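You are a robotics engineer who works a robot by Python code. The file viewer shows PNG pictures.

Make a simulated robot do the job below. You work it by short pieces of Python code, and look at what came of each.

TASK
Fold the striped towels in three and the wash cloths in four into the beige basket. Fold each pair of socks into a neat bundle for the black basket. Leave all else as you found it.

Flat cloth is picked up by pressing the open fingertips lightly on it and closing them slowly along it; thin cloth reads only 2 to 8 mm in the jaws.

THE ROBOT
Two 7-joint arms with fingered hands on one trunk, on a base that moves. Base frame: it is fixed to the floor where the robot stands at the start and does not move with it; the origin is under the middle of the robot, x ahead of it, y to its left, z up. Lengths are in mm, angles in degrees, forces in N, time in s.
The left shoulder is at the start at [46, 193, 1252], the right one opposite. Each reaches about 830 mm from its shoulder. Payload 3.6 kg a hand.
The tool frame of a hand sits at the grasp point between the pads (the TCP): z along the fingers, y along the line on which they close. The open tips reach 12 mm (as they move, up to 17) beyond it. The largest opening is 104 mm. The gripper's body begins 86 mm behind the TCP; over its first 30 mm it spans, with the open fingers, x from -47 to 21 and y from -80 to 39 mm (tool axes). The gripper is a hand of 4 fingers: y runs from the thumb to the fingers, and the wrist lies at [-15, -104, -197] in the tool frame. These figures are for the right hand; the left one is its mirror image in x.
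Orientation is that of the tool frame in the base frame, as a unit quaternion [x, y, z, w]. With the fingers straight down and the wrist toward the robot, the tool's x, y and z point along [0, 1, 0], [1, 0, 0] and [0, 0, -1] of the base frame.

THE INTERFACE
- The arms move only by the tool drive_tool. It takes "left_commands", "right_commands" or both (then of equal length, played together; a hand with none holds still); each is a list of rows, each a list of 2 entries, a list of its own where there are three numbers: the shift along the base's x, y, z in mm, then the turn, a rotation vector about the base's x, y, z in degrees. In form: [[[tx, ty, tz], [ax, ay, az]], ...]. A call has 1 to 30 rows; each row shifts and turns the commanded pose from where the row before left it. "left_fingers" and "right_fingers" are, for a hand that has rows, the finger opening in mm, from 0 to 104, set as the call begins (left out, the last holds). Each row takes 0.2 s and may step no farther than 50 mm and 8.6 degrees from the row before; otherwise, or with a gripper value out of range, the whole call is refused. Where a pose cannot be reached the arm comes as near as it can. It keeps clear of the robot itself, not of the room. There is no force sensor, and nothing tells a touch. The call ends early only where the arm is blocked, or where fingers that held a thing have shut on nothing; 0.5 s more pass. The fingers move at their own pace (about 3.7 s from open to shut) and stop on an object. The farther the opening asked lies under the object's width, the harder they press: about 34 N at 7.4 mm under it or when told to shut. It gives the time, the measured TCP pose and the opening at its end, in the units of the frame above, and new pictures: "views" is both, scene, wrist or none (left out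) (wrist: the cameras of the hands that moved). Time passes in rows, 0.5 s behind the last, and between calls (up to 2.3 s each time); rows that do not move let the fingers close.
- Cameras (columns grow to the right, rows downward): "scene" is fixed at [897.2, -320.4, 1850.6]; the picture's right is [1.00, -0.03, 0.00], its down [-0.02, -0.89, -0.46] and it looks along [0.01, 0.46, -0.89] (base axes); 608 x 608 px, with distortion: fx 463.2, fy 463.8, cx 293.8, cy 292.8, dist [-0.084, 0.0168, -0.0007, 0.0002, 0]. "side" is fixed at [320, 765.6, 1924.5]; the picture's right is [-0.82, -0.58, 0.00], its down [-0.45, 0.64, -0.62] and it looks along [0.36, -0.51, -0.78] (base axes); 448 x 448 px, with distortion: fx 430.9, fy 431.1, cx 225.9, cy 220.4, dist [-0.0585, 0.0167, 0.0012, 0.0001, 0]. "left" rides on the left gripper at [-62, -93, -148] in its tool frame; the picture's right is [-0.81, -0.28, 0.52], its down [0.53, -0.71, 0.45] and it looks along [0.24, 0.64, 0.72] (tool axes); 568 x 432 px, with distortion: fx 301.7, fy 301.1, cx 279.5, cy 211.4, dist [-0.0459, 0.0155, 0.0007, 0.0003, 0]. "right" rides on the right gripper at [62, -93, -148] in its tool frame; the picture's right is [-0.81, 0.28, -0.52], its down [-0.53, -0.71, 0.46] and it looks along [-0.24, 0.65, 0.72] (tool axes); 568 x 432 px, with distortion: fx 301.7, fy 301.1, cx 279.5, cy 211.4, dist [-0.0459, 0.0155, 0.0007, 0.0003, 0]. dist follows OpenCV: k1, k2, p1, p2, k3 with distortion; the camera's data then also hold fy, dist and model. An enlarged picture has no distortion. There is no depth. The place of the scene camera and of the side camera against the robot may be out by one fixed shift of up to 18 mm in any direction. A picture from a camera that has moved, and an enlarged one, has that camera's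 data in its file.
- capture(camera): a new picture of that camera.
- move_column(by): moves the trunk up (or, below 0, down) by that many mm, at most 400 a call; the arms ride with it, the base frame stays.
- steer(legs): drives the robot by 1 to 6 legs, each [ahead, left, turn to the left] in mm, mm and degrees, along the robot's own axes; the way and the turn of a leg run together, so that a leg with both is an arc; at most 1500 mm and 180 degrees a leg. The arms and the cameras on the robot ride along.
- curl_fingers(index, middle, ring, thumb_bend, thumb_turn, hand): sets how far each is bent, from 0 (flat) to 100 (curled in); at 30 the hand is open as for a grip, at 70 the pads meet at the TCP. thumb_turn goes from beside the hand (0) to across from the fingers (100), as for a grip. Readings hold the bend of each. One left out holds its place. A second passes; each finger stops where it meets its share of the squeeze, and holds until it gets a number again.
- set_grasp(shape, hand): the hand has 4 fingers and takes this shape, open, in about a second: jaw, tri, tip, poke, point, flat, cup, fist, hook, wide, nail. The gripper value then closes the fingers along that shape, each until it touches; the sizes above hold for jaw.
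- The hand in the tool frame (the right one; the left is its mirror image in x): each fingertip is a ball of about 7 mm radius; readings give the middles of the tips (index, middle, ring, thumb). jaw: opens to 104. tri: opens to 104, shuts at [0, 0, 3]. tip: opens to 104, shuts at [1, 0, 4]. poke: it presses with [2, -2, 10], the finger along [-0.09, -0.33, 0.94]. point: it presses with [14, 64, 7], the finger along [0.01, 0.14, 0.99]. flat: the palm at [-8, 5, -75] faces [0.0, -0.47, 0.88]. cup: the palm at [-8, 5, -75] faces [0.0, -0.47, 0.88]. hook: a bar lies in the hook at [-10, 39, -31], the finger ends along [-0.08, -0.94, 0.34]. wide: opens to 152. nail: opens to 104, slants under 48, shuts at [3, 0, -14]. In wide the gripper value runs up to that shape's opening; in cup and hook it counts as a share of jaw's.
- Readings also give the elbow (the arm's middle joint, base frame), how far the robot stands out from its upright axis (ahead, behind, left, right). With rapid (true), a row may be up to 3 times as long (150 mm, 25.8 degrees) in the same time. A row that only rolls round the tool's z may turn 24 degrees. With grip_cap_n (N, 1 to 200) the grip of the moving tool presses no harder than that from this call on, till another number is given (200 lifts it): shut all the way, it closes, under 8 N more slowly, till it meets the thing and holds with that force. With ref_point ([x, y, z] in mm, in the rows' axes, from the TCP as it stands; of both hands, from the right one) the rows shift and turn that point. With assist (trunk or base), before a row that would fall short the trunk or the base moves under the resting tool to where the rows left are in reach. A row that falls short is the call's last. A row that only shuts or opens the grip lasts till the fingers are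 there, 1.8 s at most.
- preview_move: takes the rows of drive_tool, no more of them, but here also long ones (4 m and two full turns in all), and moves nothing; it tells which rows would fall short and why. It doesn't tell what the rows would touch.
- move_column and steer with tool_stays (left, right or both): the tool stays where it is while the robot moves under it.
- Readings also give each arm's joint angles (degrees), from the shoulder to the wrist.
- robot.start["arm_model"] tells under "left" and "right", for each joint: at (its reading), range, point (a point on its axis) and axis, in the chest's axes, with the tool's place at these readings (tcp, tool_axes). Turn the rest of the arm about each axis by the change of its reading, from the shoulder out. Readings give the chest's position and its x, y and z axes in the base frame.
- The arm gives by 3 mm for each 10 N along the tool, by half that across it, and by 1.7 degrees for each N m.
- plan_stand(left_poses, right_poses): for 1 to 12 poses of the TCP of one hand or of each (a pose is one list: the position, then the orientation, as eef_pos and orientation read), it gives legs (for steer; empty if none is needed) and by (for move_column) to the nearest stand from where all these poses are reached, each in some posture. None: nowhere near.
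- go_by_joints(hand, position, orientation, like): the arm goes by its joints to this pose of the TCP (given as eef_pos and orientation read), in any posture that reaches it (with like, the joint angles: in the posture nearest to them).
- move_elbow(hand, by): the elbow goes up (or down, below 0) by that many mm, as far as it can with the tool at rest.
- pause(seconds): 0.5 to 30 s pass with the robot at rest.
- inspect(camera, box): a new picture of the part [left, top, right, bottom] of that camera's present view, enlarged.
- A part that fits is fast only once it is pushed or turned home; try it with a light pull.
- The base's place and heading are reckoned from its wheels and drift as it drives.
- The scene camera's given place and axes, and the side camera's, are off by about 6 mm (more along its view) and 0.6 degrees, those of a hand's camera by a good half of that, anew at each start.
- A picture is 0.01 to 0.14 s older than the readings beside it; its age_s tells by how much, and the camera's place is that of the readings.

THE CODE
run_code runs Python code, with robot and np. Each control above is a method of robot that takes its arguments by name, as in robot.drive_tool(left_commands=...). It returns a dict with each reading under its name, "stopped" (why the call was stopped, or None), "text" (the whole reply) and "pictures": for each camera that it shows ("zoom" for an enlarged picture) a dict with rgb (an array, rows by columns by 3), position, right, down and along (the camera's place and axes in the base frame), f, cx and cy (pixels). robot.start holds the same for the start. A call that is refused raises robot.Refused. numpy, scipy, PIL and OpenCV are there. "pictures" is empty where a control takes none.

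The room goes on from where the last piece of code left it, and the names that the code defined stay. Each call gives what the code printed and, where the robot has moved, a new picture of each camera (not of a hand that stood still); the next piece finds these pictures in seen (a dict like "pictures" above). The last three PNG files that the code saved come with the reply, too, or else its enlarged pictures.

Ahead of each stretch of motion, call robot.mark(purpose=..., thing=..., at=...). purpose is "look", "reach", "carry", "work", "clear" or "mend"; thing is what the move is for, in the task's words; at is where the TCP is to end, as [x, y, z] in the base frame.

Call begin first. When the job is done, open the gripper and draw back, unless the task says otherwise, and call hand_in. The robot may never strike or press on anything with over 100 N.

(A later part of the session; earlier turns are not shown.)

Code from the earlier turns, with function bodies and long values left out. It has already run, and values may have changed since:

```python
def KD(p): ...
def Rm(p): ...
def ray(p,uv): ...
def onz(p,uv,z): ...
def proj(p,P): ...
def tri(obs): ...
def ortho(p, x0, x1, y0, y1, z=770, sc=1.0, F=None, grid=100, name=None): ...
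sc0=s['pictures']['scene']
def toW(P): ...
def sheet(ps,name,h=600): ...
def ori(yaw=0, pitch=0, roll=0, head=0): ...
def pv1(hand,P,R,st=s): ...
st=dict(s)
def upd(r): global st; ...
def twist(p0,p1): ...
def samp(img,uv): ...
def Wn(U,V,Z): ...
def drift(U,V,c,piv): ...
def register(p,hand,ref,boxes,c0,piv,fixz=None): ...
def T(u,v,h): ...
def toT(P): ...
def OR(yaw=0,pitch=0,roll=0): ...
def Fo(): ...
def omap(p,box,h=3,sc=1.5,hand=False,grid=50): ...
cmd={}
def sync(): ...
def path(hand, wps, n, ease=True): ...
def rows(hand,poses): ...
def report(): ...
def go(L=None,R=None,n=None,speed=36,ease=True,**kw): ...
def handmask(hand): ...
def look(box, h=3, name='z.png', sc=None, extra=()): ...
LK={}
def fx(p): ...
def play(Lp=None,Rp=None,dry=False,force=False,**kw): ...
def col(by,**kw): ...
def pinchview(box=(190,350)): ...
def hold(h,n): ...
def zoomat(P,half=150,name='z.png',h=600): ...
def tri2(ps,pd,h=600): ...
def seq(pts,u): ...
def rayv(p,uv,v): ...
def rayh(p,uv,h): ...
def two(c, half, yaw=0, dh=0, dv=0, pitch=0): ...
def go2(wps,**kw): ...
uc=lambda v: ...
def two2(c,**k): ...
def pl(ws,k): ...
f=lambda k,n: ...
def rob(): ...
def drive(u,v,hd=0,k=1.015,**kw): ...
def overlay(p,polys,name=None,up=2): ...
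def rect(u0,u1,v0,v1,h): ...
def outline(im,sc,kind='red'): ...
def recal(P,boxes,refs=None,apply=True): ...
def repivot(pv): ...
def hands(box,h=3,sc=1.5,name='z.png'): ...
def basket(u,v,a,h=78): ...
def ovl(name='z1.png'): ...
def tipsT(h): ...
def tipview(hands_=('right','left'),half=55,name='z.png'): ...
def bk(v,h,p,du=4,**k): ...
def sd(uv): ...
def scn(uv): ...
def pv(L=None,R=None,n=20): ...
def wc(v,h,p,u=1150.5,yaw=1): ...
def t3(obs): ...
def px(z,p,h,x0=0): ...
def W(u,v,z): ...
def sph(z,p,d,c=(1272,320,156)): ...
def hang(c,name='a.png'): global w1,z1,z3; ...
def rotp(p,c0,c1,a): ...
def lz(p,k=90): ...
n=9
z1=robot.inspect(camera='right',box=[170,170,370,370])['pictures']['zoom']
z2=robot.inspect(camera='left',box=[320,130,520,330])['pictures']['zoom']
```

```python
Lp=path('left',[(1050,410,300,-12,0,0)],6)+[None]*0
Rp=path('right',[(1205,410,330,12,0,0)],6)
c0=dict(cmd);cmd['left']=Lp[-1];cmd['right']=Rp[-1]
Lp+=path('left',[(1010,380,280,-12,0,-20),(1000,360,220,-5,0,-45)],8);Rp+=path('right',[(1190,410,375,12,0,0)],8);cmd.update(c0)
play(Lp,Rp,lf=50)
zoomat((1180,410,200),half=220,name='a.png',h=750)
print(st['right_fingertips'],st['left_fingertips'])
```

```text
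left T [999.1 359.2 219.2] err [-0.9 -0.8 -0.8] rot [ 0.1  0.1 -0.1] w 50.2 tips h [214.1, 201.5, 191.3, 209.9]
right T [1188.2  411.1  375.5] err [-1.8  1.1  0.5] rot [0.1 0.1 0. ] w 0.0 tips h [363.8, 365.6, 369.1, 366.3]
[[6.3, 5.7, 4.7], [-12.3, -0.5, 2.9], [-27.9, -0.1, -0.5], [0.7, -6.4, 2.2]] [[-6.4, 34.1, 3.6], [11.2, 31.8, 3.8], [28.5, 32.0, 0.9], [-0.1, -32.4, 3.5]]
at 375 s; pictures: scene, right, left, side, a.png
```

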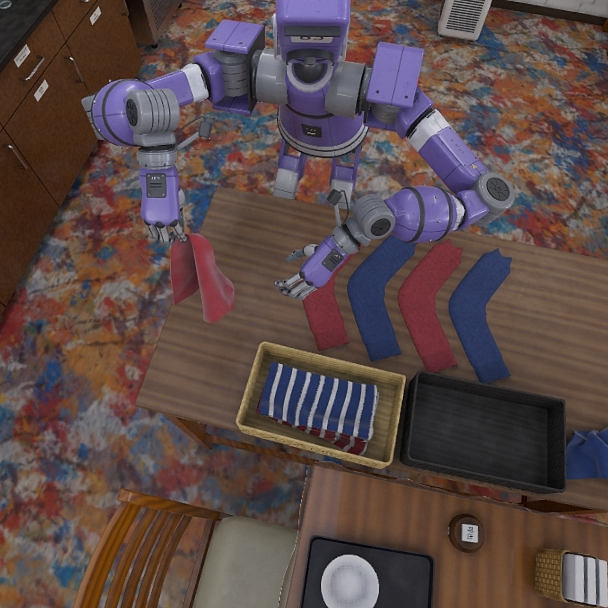

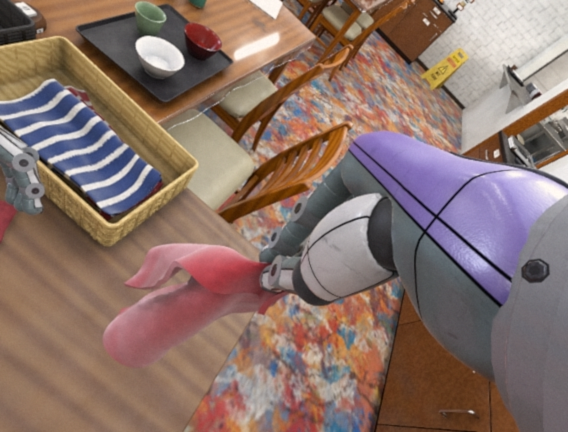

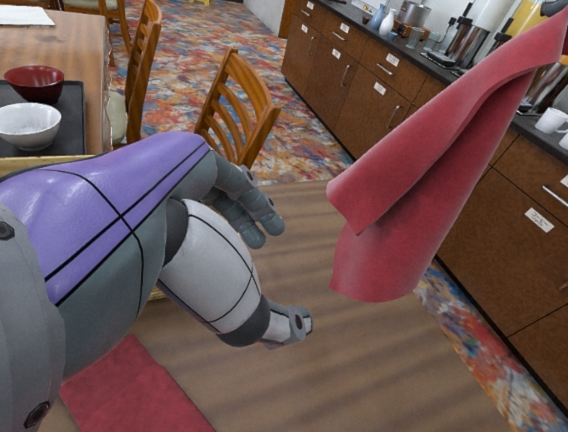

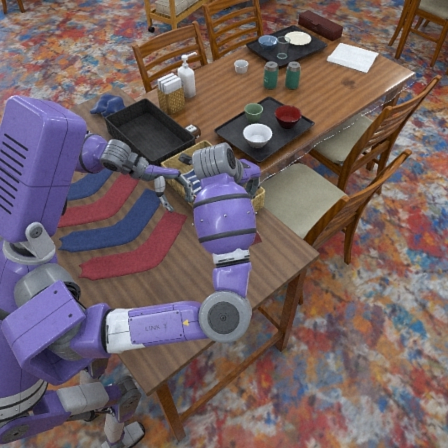

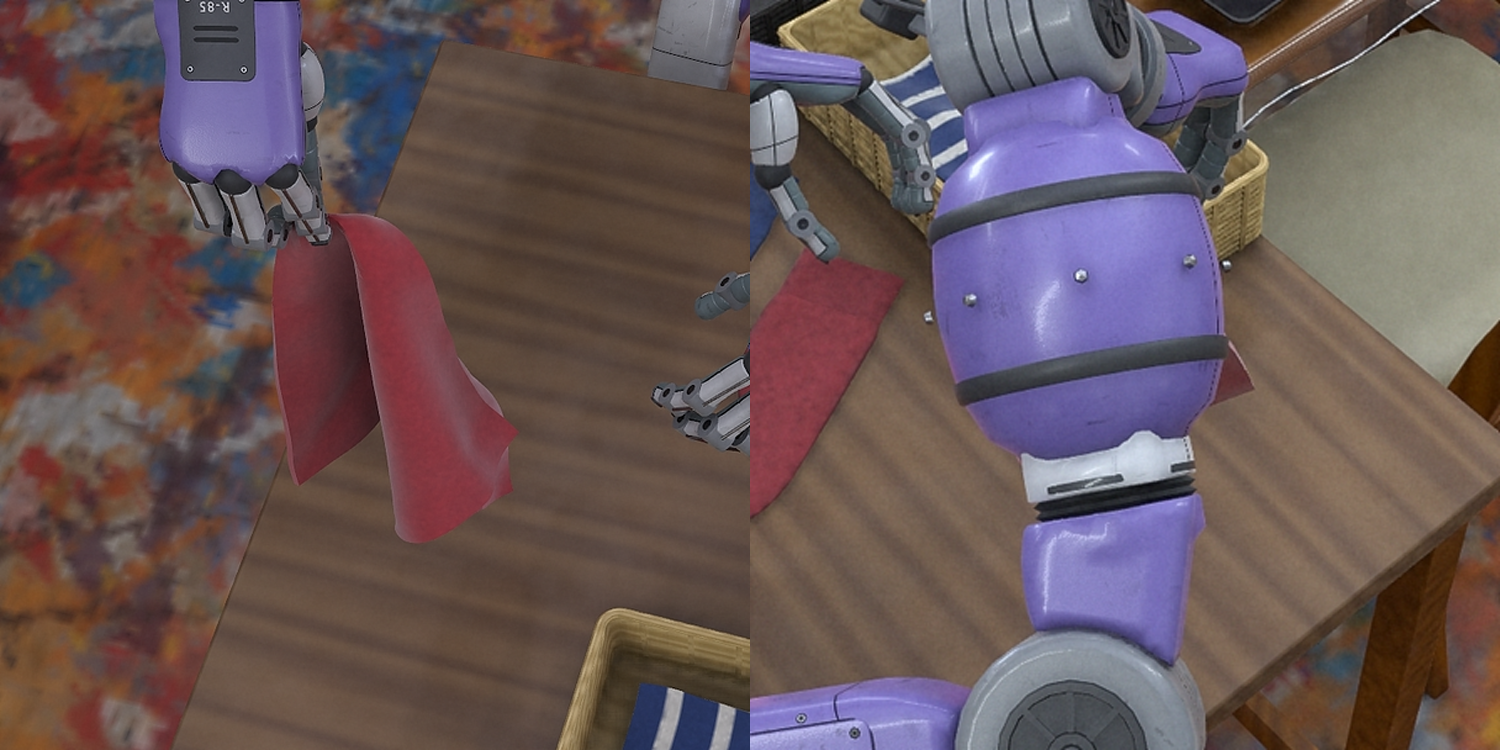

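```python
zl=robot.capture(camera='left')['pictures']['left'];zr=robot.capture(camera='right')['pictures']['right'];zc=fx(LK['scene']);zs=fx(LK['side'])
ws_=LK['scene']['rgb'].shape[1]*750/LK['scene']['rgb'].shape[0]
print('left corner',t3([(zl,(357,235)),(zr,(125,283)),(zc,px(zc,(516,432),750))]))
print('far flute',t3([(zl,(328,188)),(zc,px(zc,(412,541),750))]))
print('bottom',t3([(zl,(331,287)),(zc,px(zc,(511,490),750))]))
print('right corner',t3([(zs,px(zs,(1253,388),750,ws_)),(zc,px(zc,(298,485),750))]))
print('near flute',t3([(zl,(400,295)),(zr,(125,362))]))
z2=robot.inspect(camera='left',box=[290,0,567,320])['pictures']['zoom'];z1=robot.inspect(camera='right',box=[80,200,330,400])['pictures']['zoom']
sheet([z2,z1],'a.png',650)
```

```text
left corner (array([1106.7,  408.5,  165.8]), [6.0, 1.8, 7.4])
far flute (array([1138.5,  492.6,  151. ]), [6.0, 6.0])
bottom (array([1117.5,  407. ,   68.8]), [2.8, 2.8])
right corner (array([1217.6,  477.6,  169.9]), [1.8, 1.8])
near flute (array([1166.8,  358.5,  110.9]), [0.1, 0.1])
at 378 s; pictures: a.png
```

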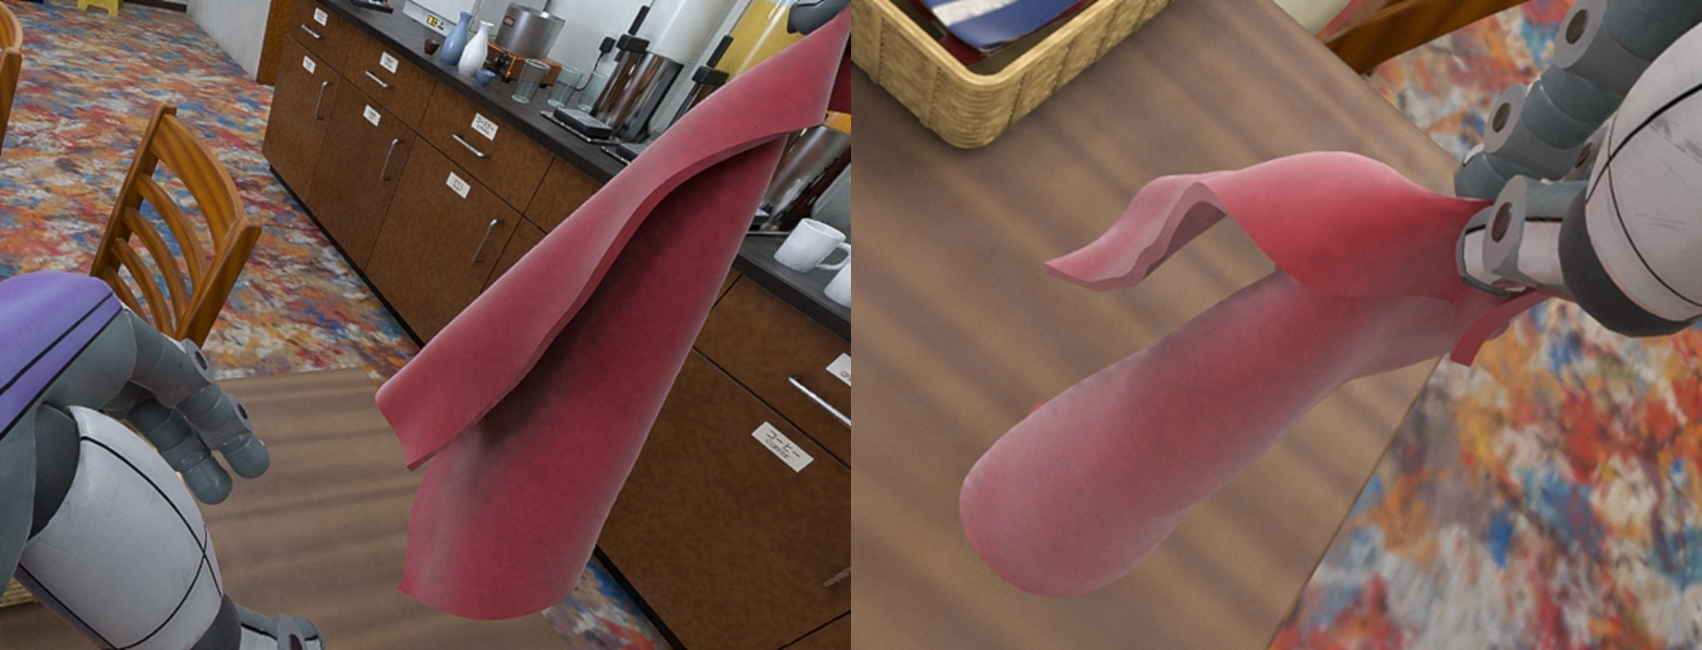

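```python
robot.mark(purpose="mend",thing="red wash cloth",at=list(map(float,T(1140,445,186))))
go([(1040,395,205,12,0,-58),(1078,418,200,25,0,-65)],[(1190,385,375,-33,0,0)],lf=32,n=9)
zl=robot.capture(camera='left')['pictures']['left'];zr=robot.capture(camera='right')['pictures']['right']
z2=robot.inspect(camera='left',box=[220,110,460,370])['pictures']['zoom'];z1=robot.inspect(camera='right',box=[40,180,330,400])['pictures']['zoom']
c=proj(fx(sc0),T(1135,435,170))[0];z3=robot.inspect(camera='scene',box=[int(c[0]-36),int(c[1]-36),int(c[0]+36),int(c[1]+36)])['pictures']['zoom']
sheet([z2,z3],'a.png',700);sheet([z1],'b.png',600)
```

```text
left T [1077.6  418.1  200. ] err [-0.4  0.1  0. ] rot [0.1 0.1 0.2] w 30.7 tips h [196.9, 180.6, 166.4, 192.4]
right T [1188.9  385.9  374.8] err [-1.1  0.9 -0.2] rot [-0.  -0.1  0.2] w 0.0 tips h [363.1, 365.1, 368.2, 365.6]
at 381 s; pictures: scene, right, left, side, a.png, b.png
```

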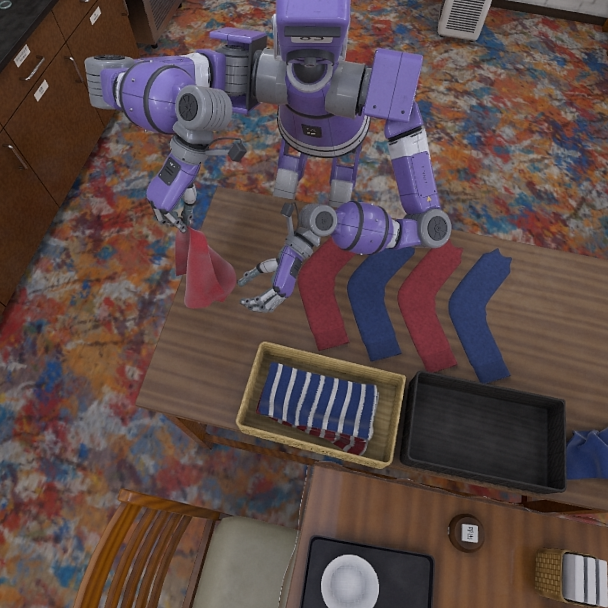

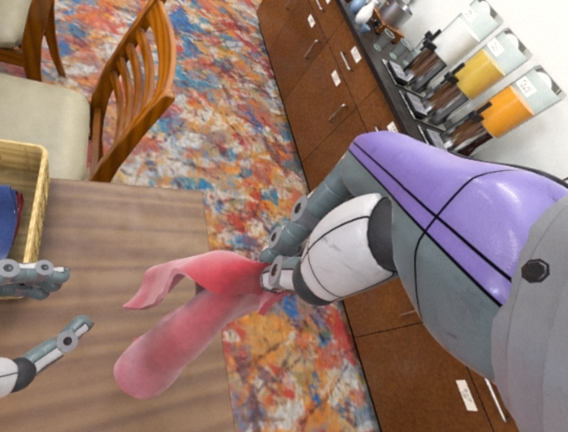

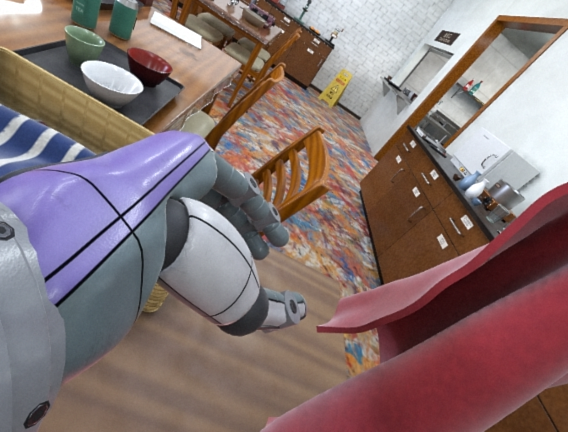

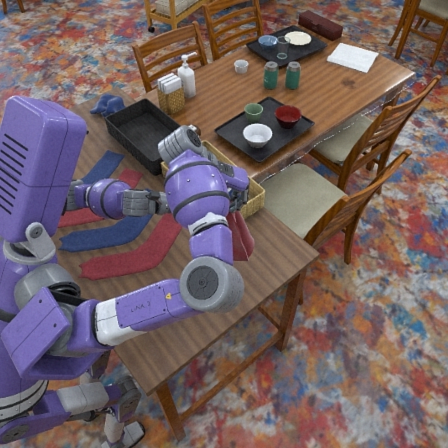

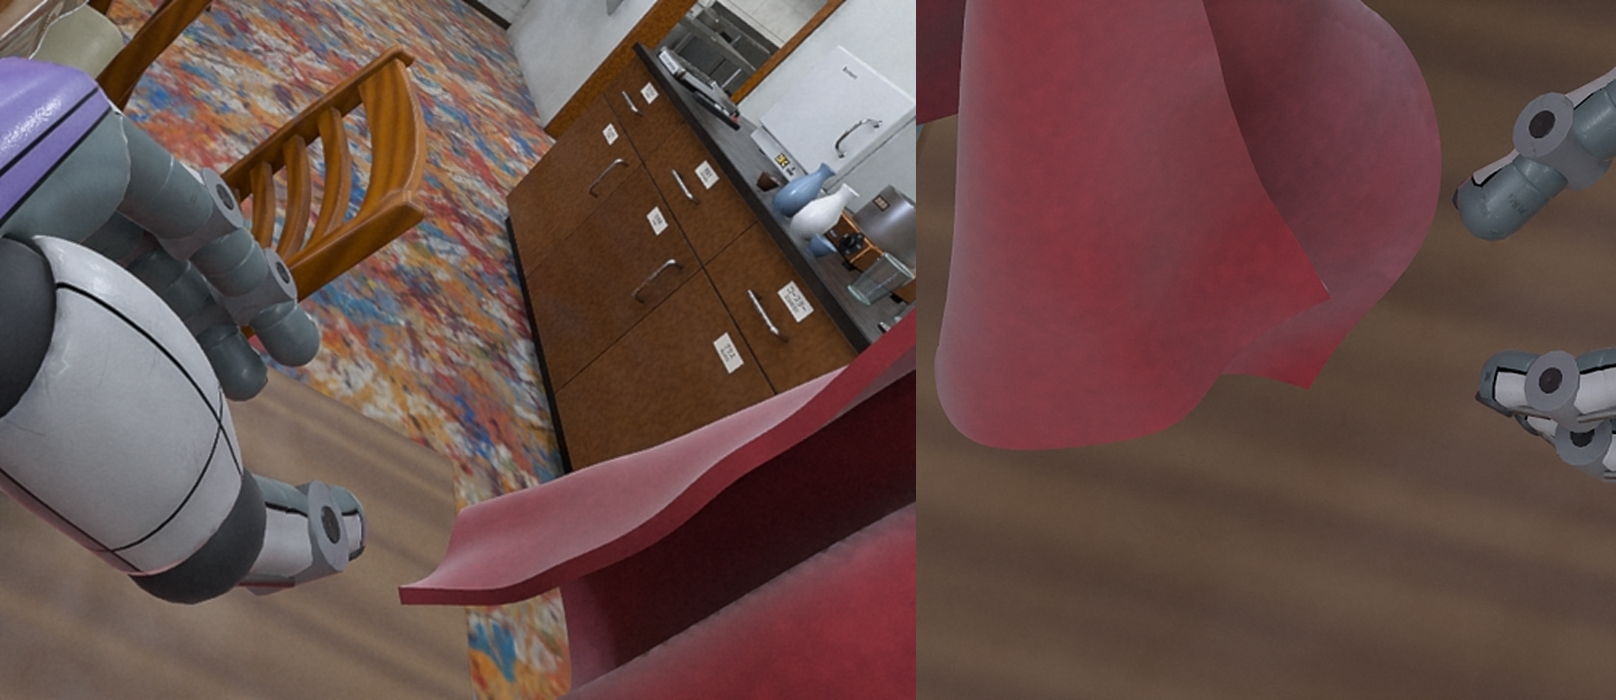

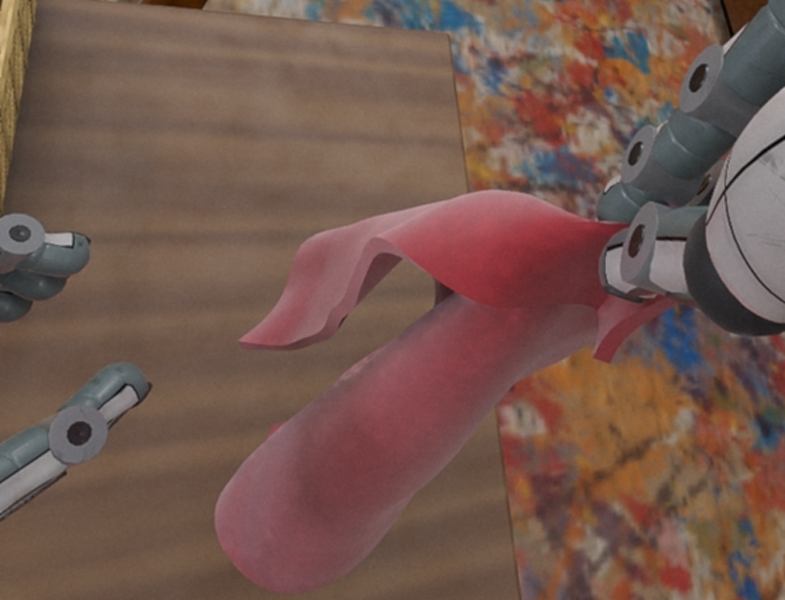

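```python
w2=z2['rgb'].shape[1]*700/z2['rgb'].shape[0]
tip,e=t3([(z2,px(z2,(400,592),700)),(z1,px(z1,(240,343),600))]);print('tip',tip,e)
print('tip sc',t3([(z2,px(z2,(400,592),700)),(fx(z3),px(z3,(1329,297),700,w2))]))
print('hem',t3([(z2,px(z2,(560,572),700)),(z1,px(z1,(325,330),600))]))
print('hem2',t3([(z2,px(z2,(720,470),700)),(fx(z3),px(z3,(1262,190),700,w2))]))
print('low edge',t3([(z2,px(z2,(465,510),700)),(z1,px(z1,(305,243),600))]))
print(np.round(tipsT('left')))
```

```text
tip [1130.   413.2  167.1] [0.3, 0.3]
tip sc (array([1129.6,  414.7,  165. ]), [1.9, 1.9])
hem (array([1153.2,  408.8,  202. ]), [1.3, 1.3])
hem2 (array([1141.8,  417.6,  241.4]), [16.2, 16.2])
low edge (array([1155.2,  452.6,  166.8]), [0.5, 0.5])
[[1074.  441.  204.]
 [1067.  439.  188.]
 [1057.  434.  173.]
 [1091.  398.  199.]]
at 381 s; pictures: none, as the robot has not moved
```

```python
go([(1120,412,191,27,0,-65),(1149,422,186,29,0,-65)],None,n=5)
play(hold('left',8),None,lf=0,grip_cap_n=9)
z2=robot.inspect(camera='left',box=[200,150,420,370])['pictures']['zoom'];z1=robot.inspect(camera='right',box=[40,200,290,400])['pictures']['zoom']
sheet([z2,z1],'a.png',650);print(st['left_fingertips'],st['right_fingertips'])
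```

```text
left T [1148.5  421.4  185.4] err [-0.5 -0.6 -0.6] rot [0.1 0.1 0.2] w 30.7 tips h [182.3, 166.0, 151.8, 177.7]
right T [1188.9  385.9  374.9] err [-1.1  0.9 -0.1] rot [-0.  -0.1 -0.2] w 0.0 tips h [363.2, 365.2, 368.3, 365.7]
left T [1148.5  421.4  185.5] err [-0.5 -0.6 -0.5] rot [0.1 0.1 0.2] w 0.0 tips h [182.4, 166.8, 152.5, 177.0]
right T [1188.9  385.9  375. ] err [-1.1  0.9  0. ] rot [-0.  -0.1 -0.2] w 0.0 tips h [363.3, 365.3, 368.4, 365.8]
[[-6.7, 5.0, 5.1], [10.9, 4.1, 4.4], [28.2, -0.9, 1.0], [-0.4, -8.2, 4.4]] [[6.3, 5.7, 4.7], [-12.1, 1.1, 2.7], [-27.9, -0.1, -0.5], [0.7, -6.4, 2.2]]
at 388 s; pictures: scene, left, side, a.png
```

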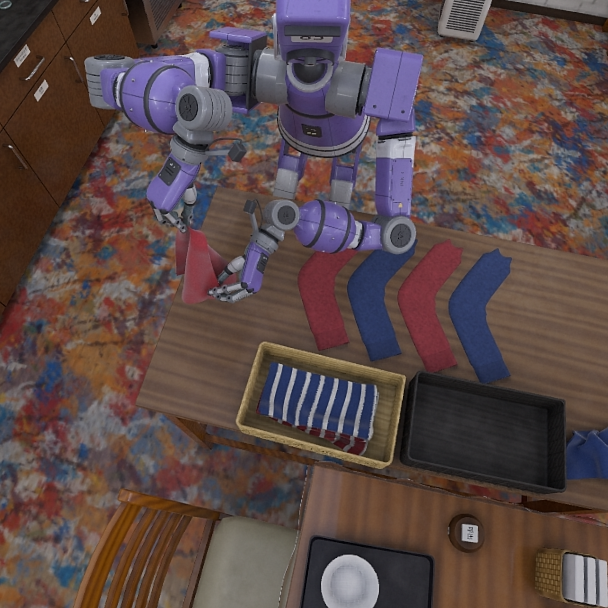

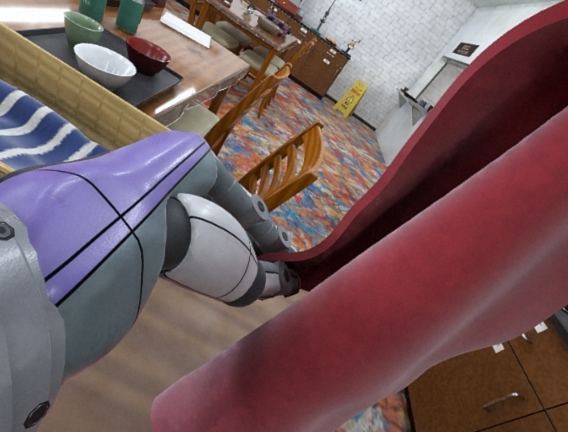

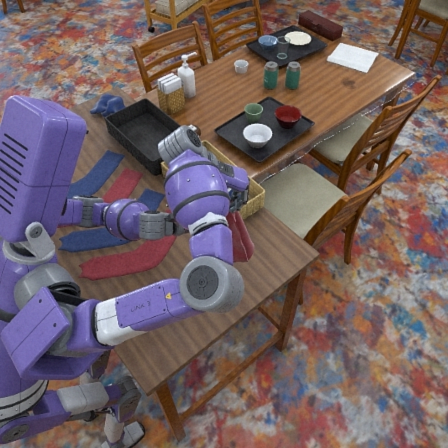

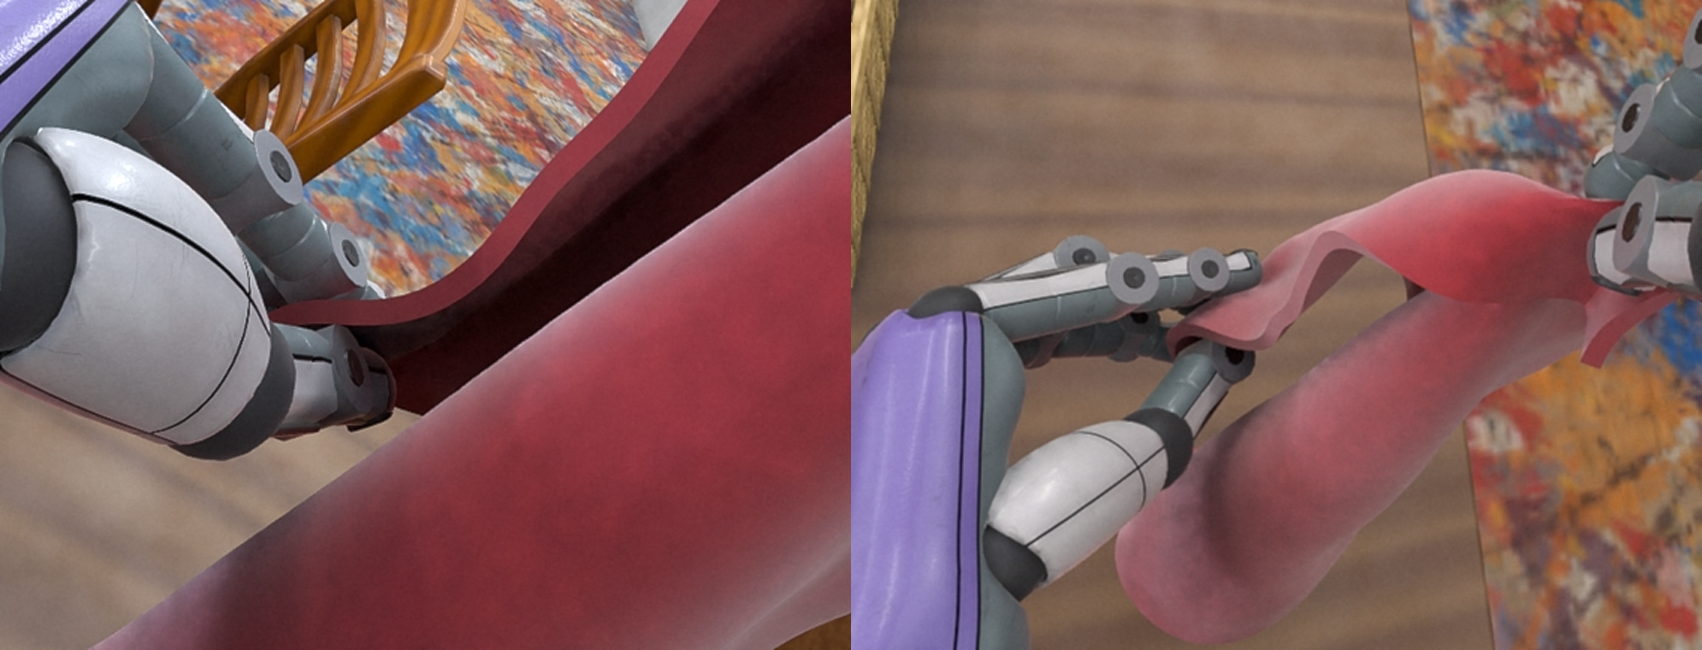

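```python
go([(1092,435,222,16,0,-38),(1059,445,285,0,0,-4)],[(1228,412,348,-18,0,0),(1257,445,278,0,0,0)],n=12)
zoomat((1158,445,160),half=200,name='a.png',h=750)
print(st['right_fingertips'],st['left_fingertips'])
```

```text
left T [1058.8  444.4  284.7] err [-0.2 -0.6 -0.3] rot [-0.1  0.2  0.1] w 0.0 tips h [273.4, 272.5, 274.7, 273.3]
right T [1255.9  446.3  278.3] err [-1.1  1.3  0.3] rot [-0.3  0.1 -0. ] w 0.0 tips h [266.6, 268.2, 271.8, 269.1]
[[6.3, 5.7, 4.7], [-12.1, 0.0, 3.1], [-27.9, -0.1, -0.5], [0.7, -6.4, 2.2]] [[-7.8, 6.6, 4.9], [10.9, 4.1, 4.4], [28.2, -0.9, 1.0], [-0.4, -8.2, 4.4]]
at 392 s; pictures: scene, right, left, side, a.png
```

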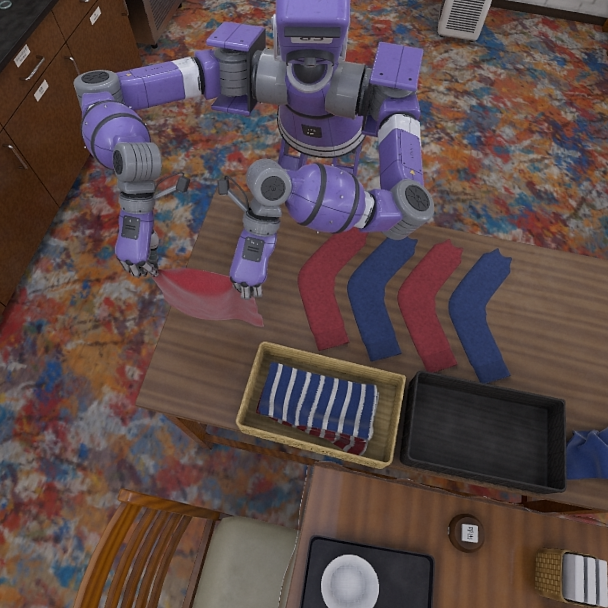

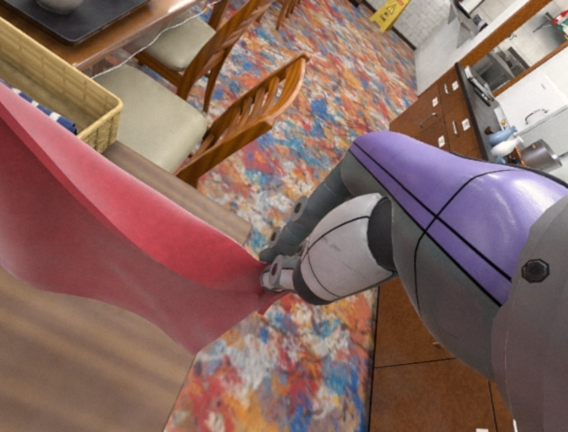

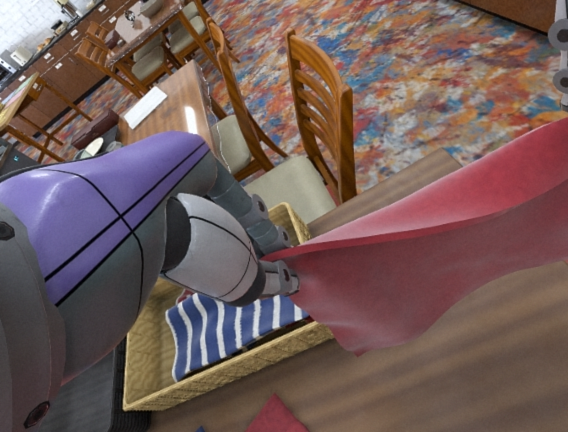

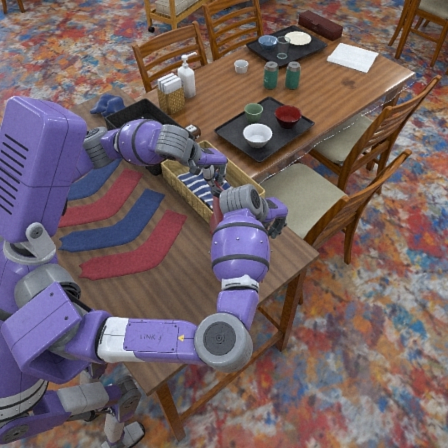

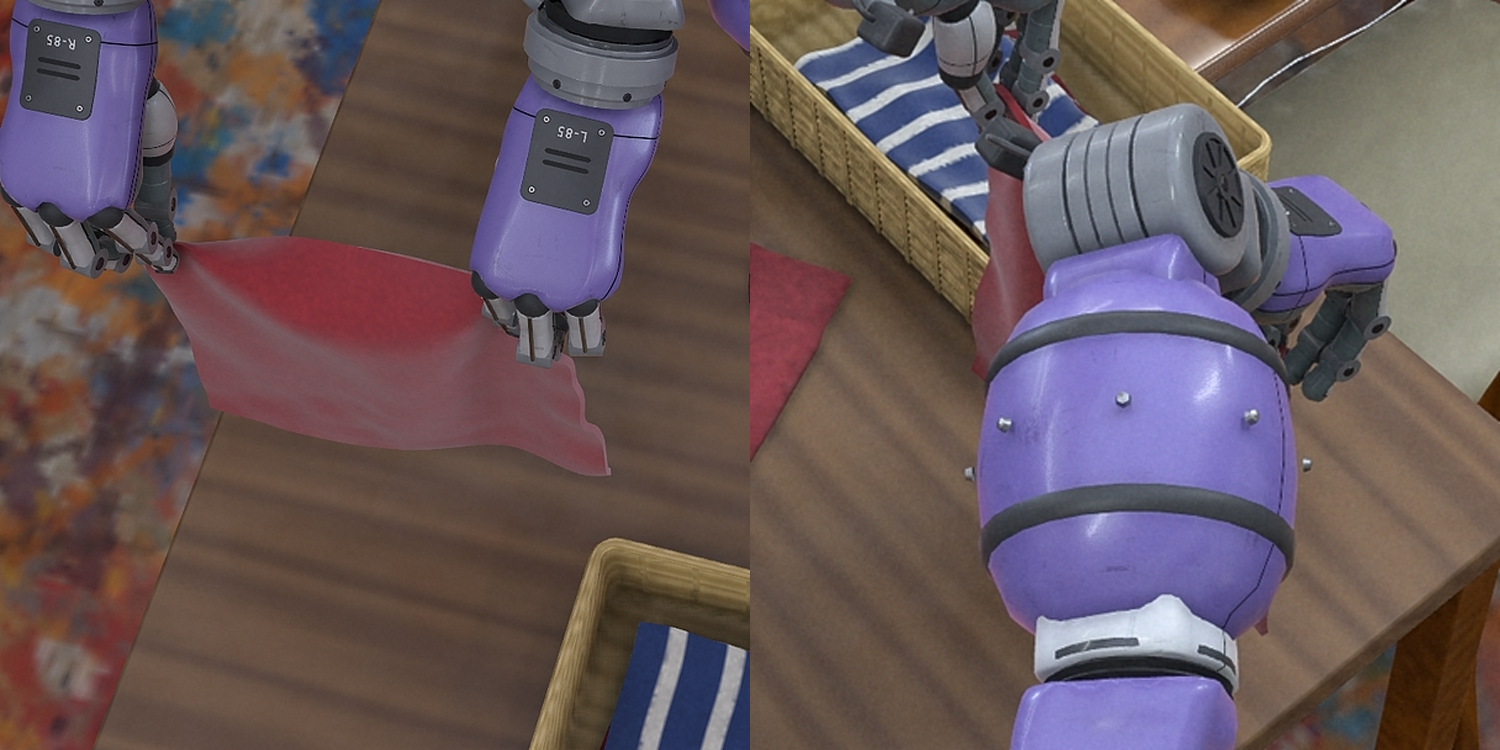

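```python
robot.mark(purpose="mend",thing="red wash cloth",at=list(map(float,T(1260,222,18))))
Lw=[(1057,448,245,0,0,-3),(1056,400,205,0,3,-2),(1055,315,115,0,10,0),(1054,240,38,0,16,0),(1054,208,21,0,18,0)]
Rw=[(1262,450,238,0,0,0),(1262,405,198,0,0,0),(1261,322,108,0,0,0),(1260,250,32,0,0,0),(1260,222,18,0,-2,0)]
go(Lw,Rw,speed=34)
look((990,1310,150,490),h=4,name='b.png',sc=1.7,extra=('left',))
pinchview((170,370))
```

```text
left T [1053.4  207.3   20.7] err [-0.6 -0.7 -0.3] rot [-0.   0.   0.3] w 0.0 tips h [11.1, 10.8, 12.5, 7.0]
right T [1258.9  222.5   18.8] err [-1.1  0.5  0.8] rot [ 0.2 -0.2 -0.2] w 0.0 tips h [6.9, 8.7, 12.2, 9.8]
at 396 s; pictures: scene, right, left, side, b.png, z1.png
```

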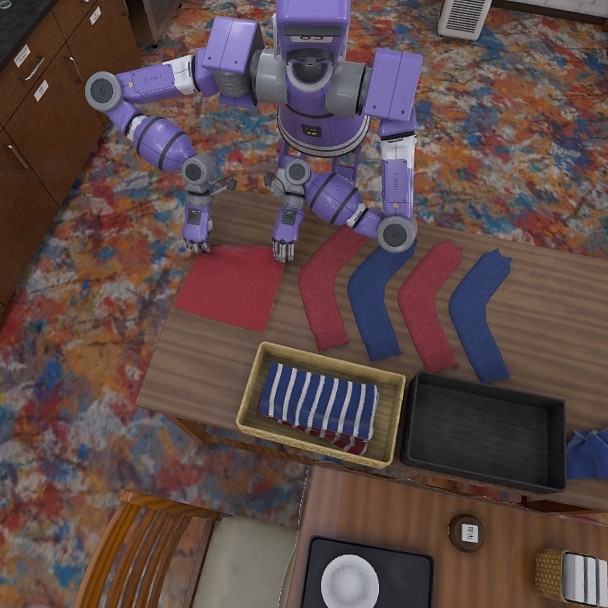

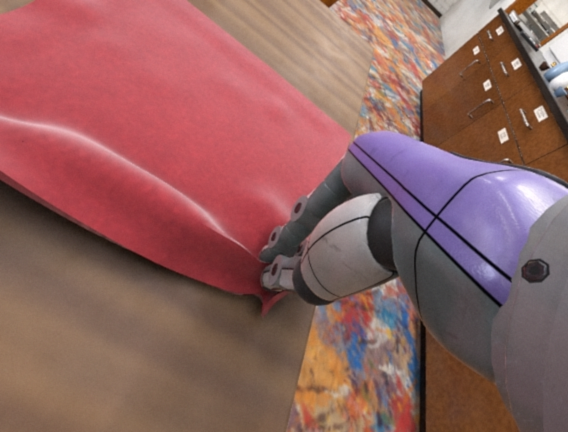

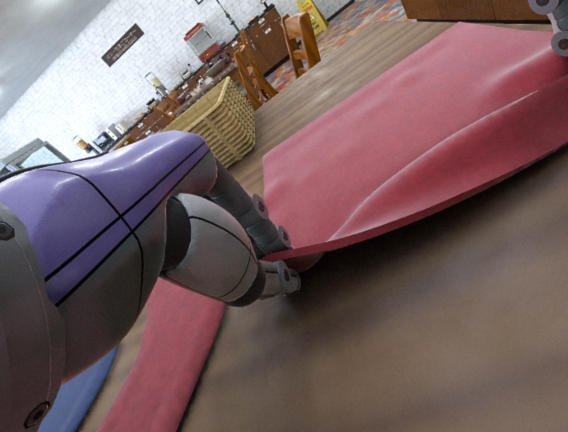

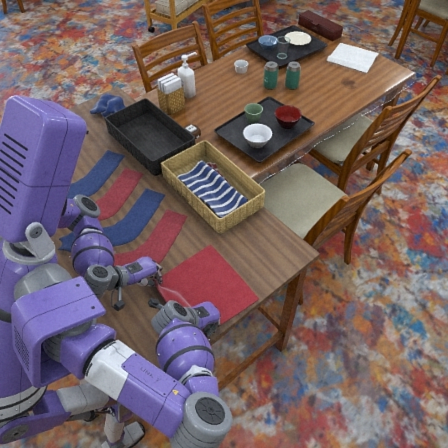

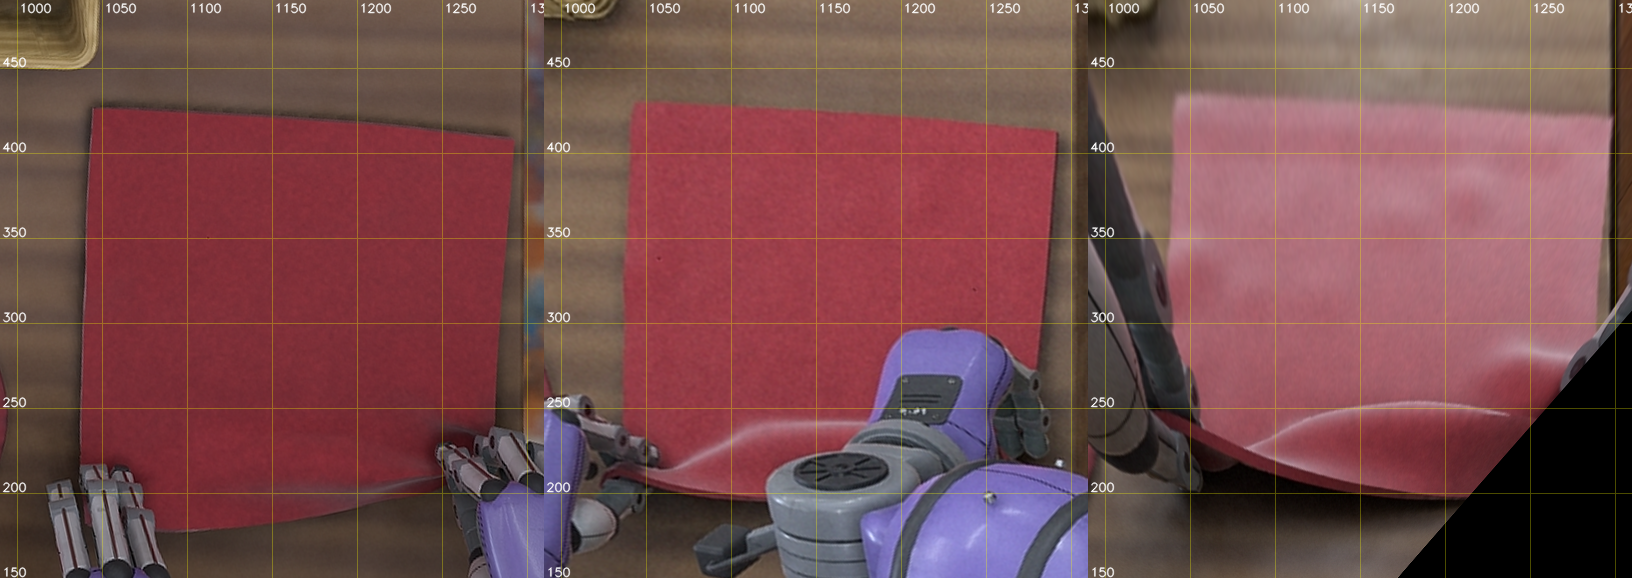

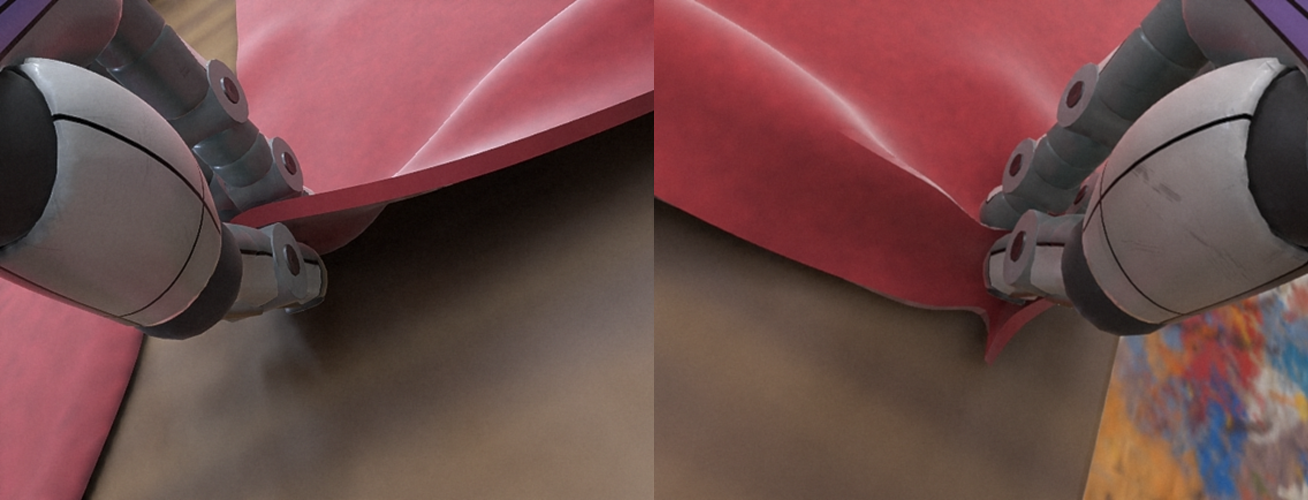

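```python
robot.mark(purpose="mend",thing="red wash cloth",at=list(map(float,T(1248,295,36))))
Lp=[(T(1054,v,h),OR(0,p,0)) for v,h,p in ((206,21,17),(203,22,15),(200,22,12),(198,22,9),(198,23,6),(198,27,4),(202,38,2))]
Rp=[(T(1260,v,h),OR(0,-2,0)) for v,h in ((222,14),(220,13.3),(217,13.3),(214,13.3),(213,13.5),(214,20),(222,32))]
c0=dict(cmd);cmd['left']=Lp[-1];cmd['right']=Rp[-1]
Lp+=path('left',[(1060,245,50,-2,0,0),(1072,303,38,-3,0,0)],6);Rp+=path('right',[(1256,260,46,-2,0,0),(1250,293,38,-3,0,0)],6);cmd.update(c0)
play(Lp,Rp,lf=42,rf=42,grip_cap_n=200)
look((990,1310,150,490),h=4,name='b.png',sc=1.45,extra=('left','right'))
zoomat((1165,260,10),half=170,name='a.png',h=700)
```

```text
Traceback (most recent call last):
  File "code158", line 6, in <module>
    play(Lp,Rp,lf=42,rf=42,grip_cap_n=200)
    ~~~~^^^^^^^^^^^^^^^^^^^^^^^^^^^^^^^^^^
  File "code29", line 10, in play
    if 'every row' not in t: raise RuntimeError('not in reach: '+' | '.join(l for l in t.split('\n') if 'fingertips' not in l))
                             ^^^^^^^^^^^^^^^^^^^^^^^^^^^^^^^^^^^^^^^^^^^^^^^^^^^^^^^^^^^^^^^^^^^^^^^^^^^^^^^^^^^^^^^^^^^^^^^^^^
RuntimeError: not in reach: right hand would fall short: row 6 (row 6: joint 4 at its end (1 is at the shoulder); short by 5.0 mm and 0.0 degrees; another posture of the arm reaches the last pose; with assist the robot looks for a place from which the rows are in reach)
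at 396 s; pictures: scene, side
```

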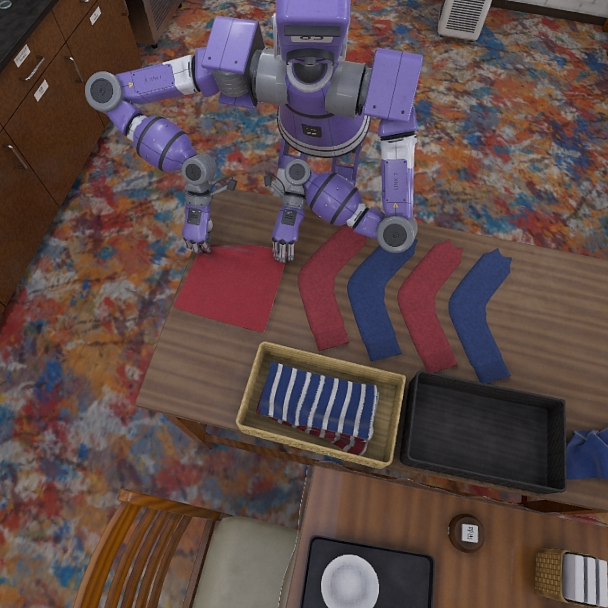

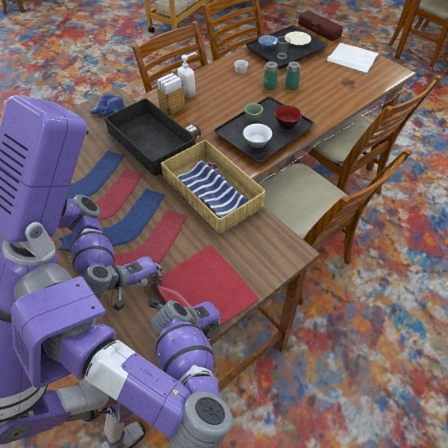

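```python
Lp=[(T(1054,v,h),OR(0,p,0)) for v,h,p in ((206,21,17),(203,22,15),(200,22,12),(198,22,9),(198,23,6),(198,27,4),(202,38,2))]
Rp=[(T(1260,v,h),OR(0,p,0)) for v,h,p in ((222,14,-2),(222,13.3,-1),(221,13.3,-1),(220,13.3,-1),(220,14,-2),(223,22,-5),(231,34,-6))]
c0=dict(cmd);cmd['left']=Lp[-1];cmd['right']=Rp[-1]
Lp+=path('left',[(1060,245,50,-2,0,0),(1072,305,38,-2,0,0)],6);Rp+=path('right',[(1256,266,46,-2,-3,0),(1250,300,38,-2,0,0)],6);cmd.update(c0)
play(Lp,Rp,lf=42,rf=42,grip_cap_n=200)
look((990,1310,150,490),h=4,name='b.png',sc=1.45,extra=('left','right'))
zoomat((1165,260,10),half=170,name='a.png',h=700)
```

```text
left T [1071.8  304.9   38.2] err [-0.2 -0.1  0.2] rot [0.  0.  0.1] w 40.9 tips h [27.0, 27.0, 31.6, 28.5]
right T [1248.9  300.7   38.4] err [-1.1  0.7  0.4] rot [0.  0.3 0. ] w 43.2 tips h [27.8, 28.1, 31.7, 28.6]
at 399 s; pictures: scene, right, left, side, b.png, a.png
```

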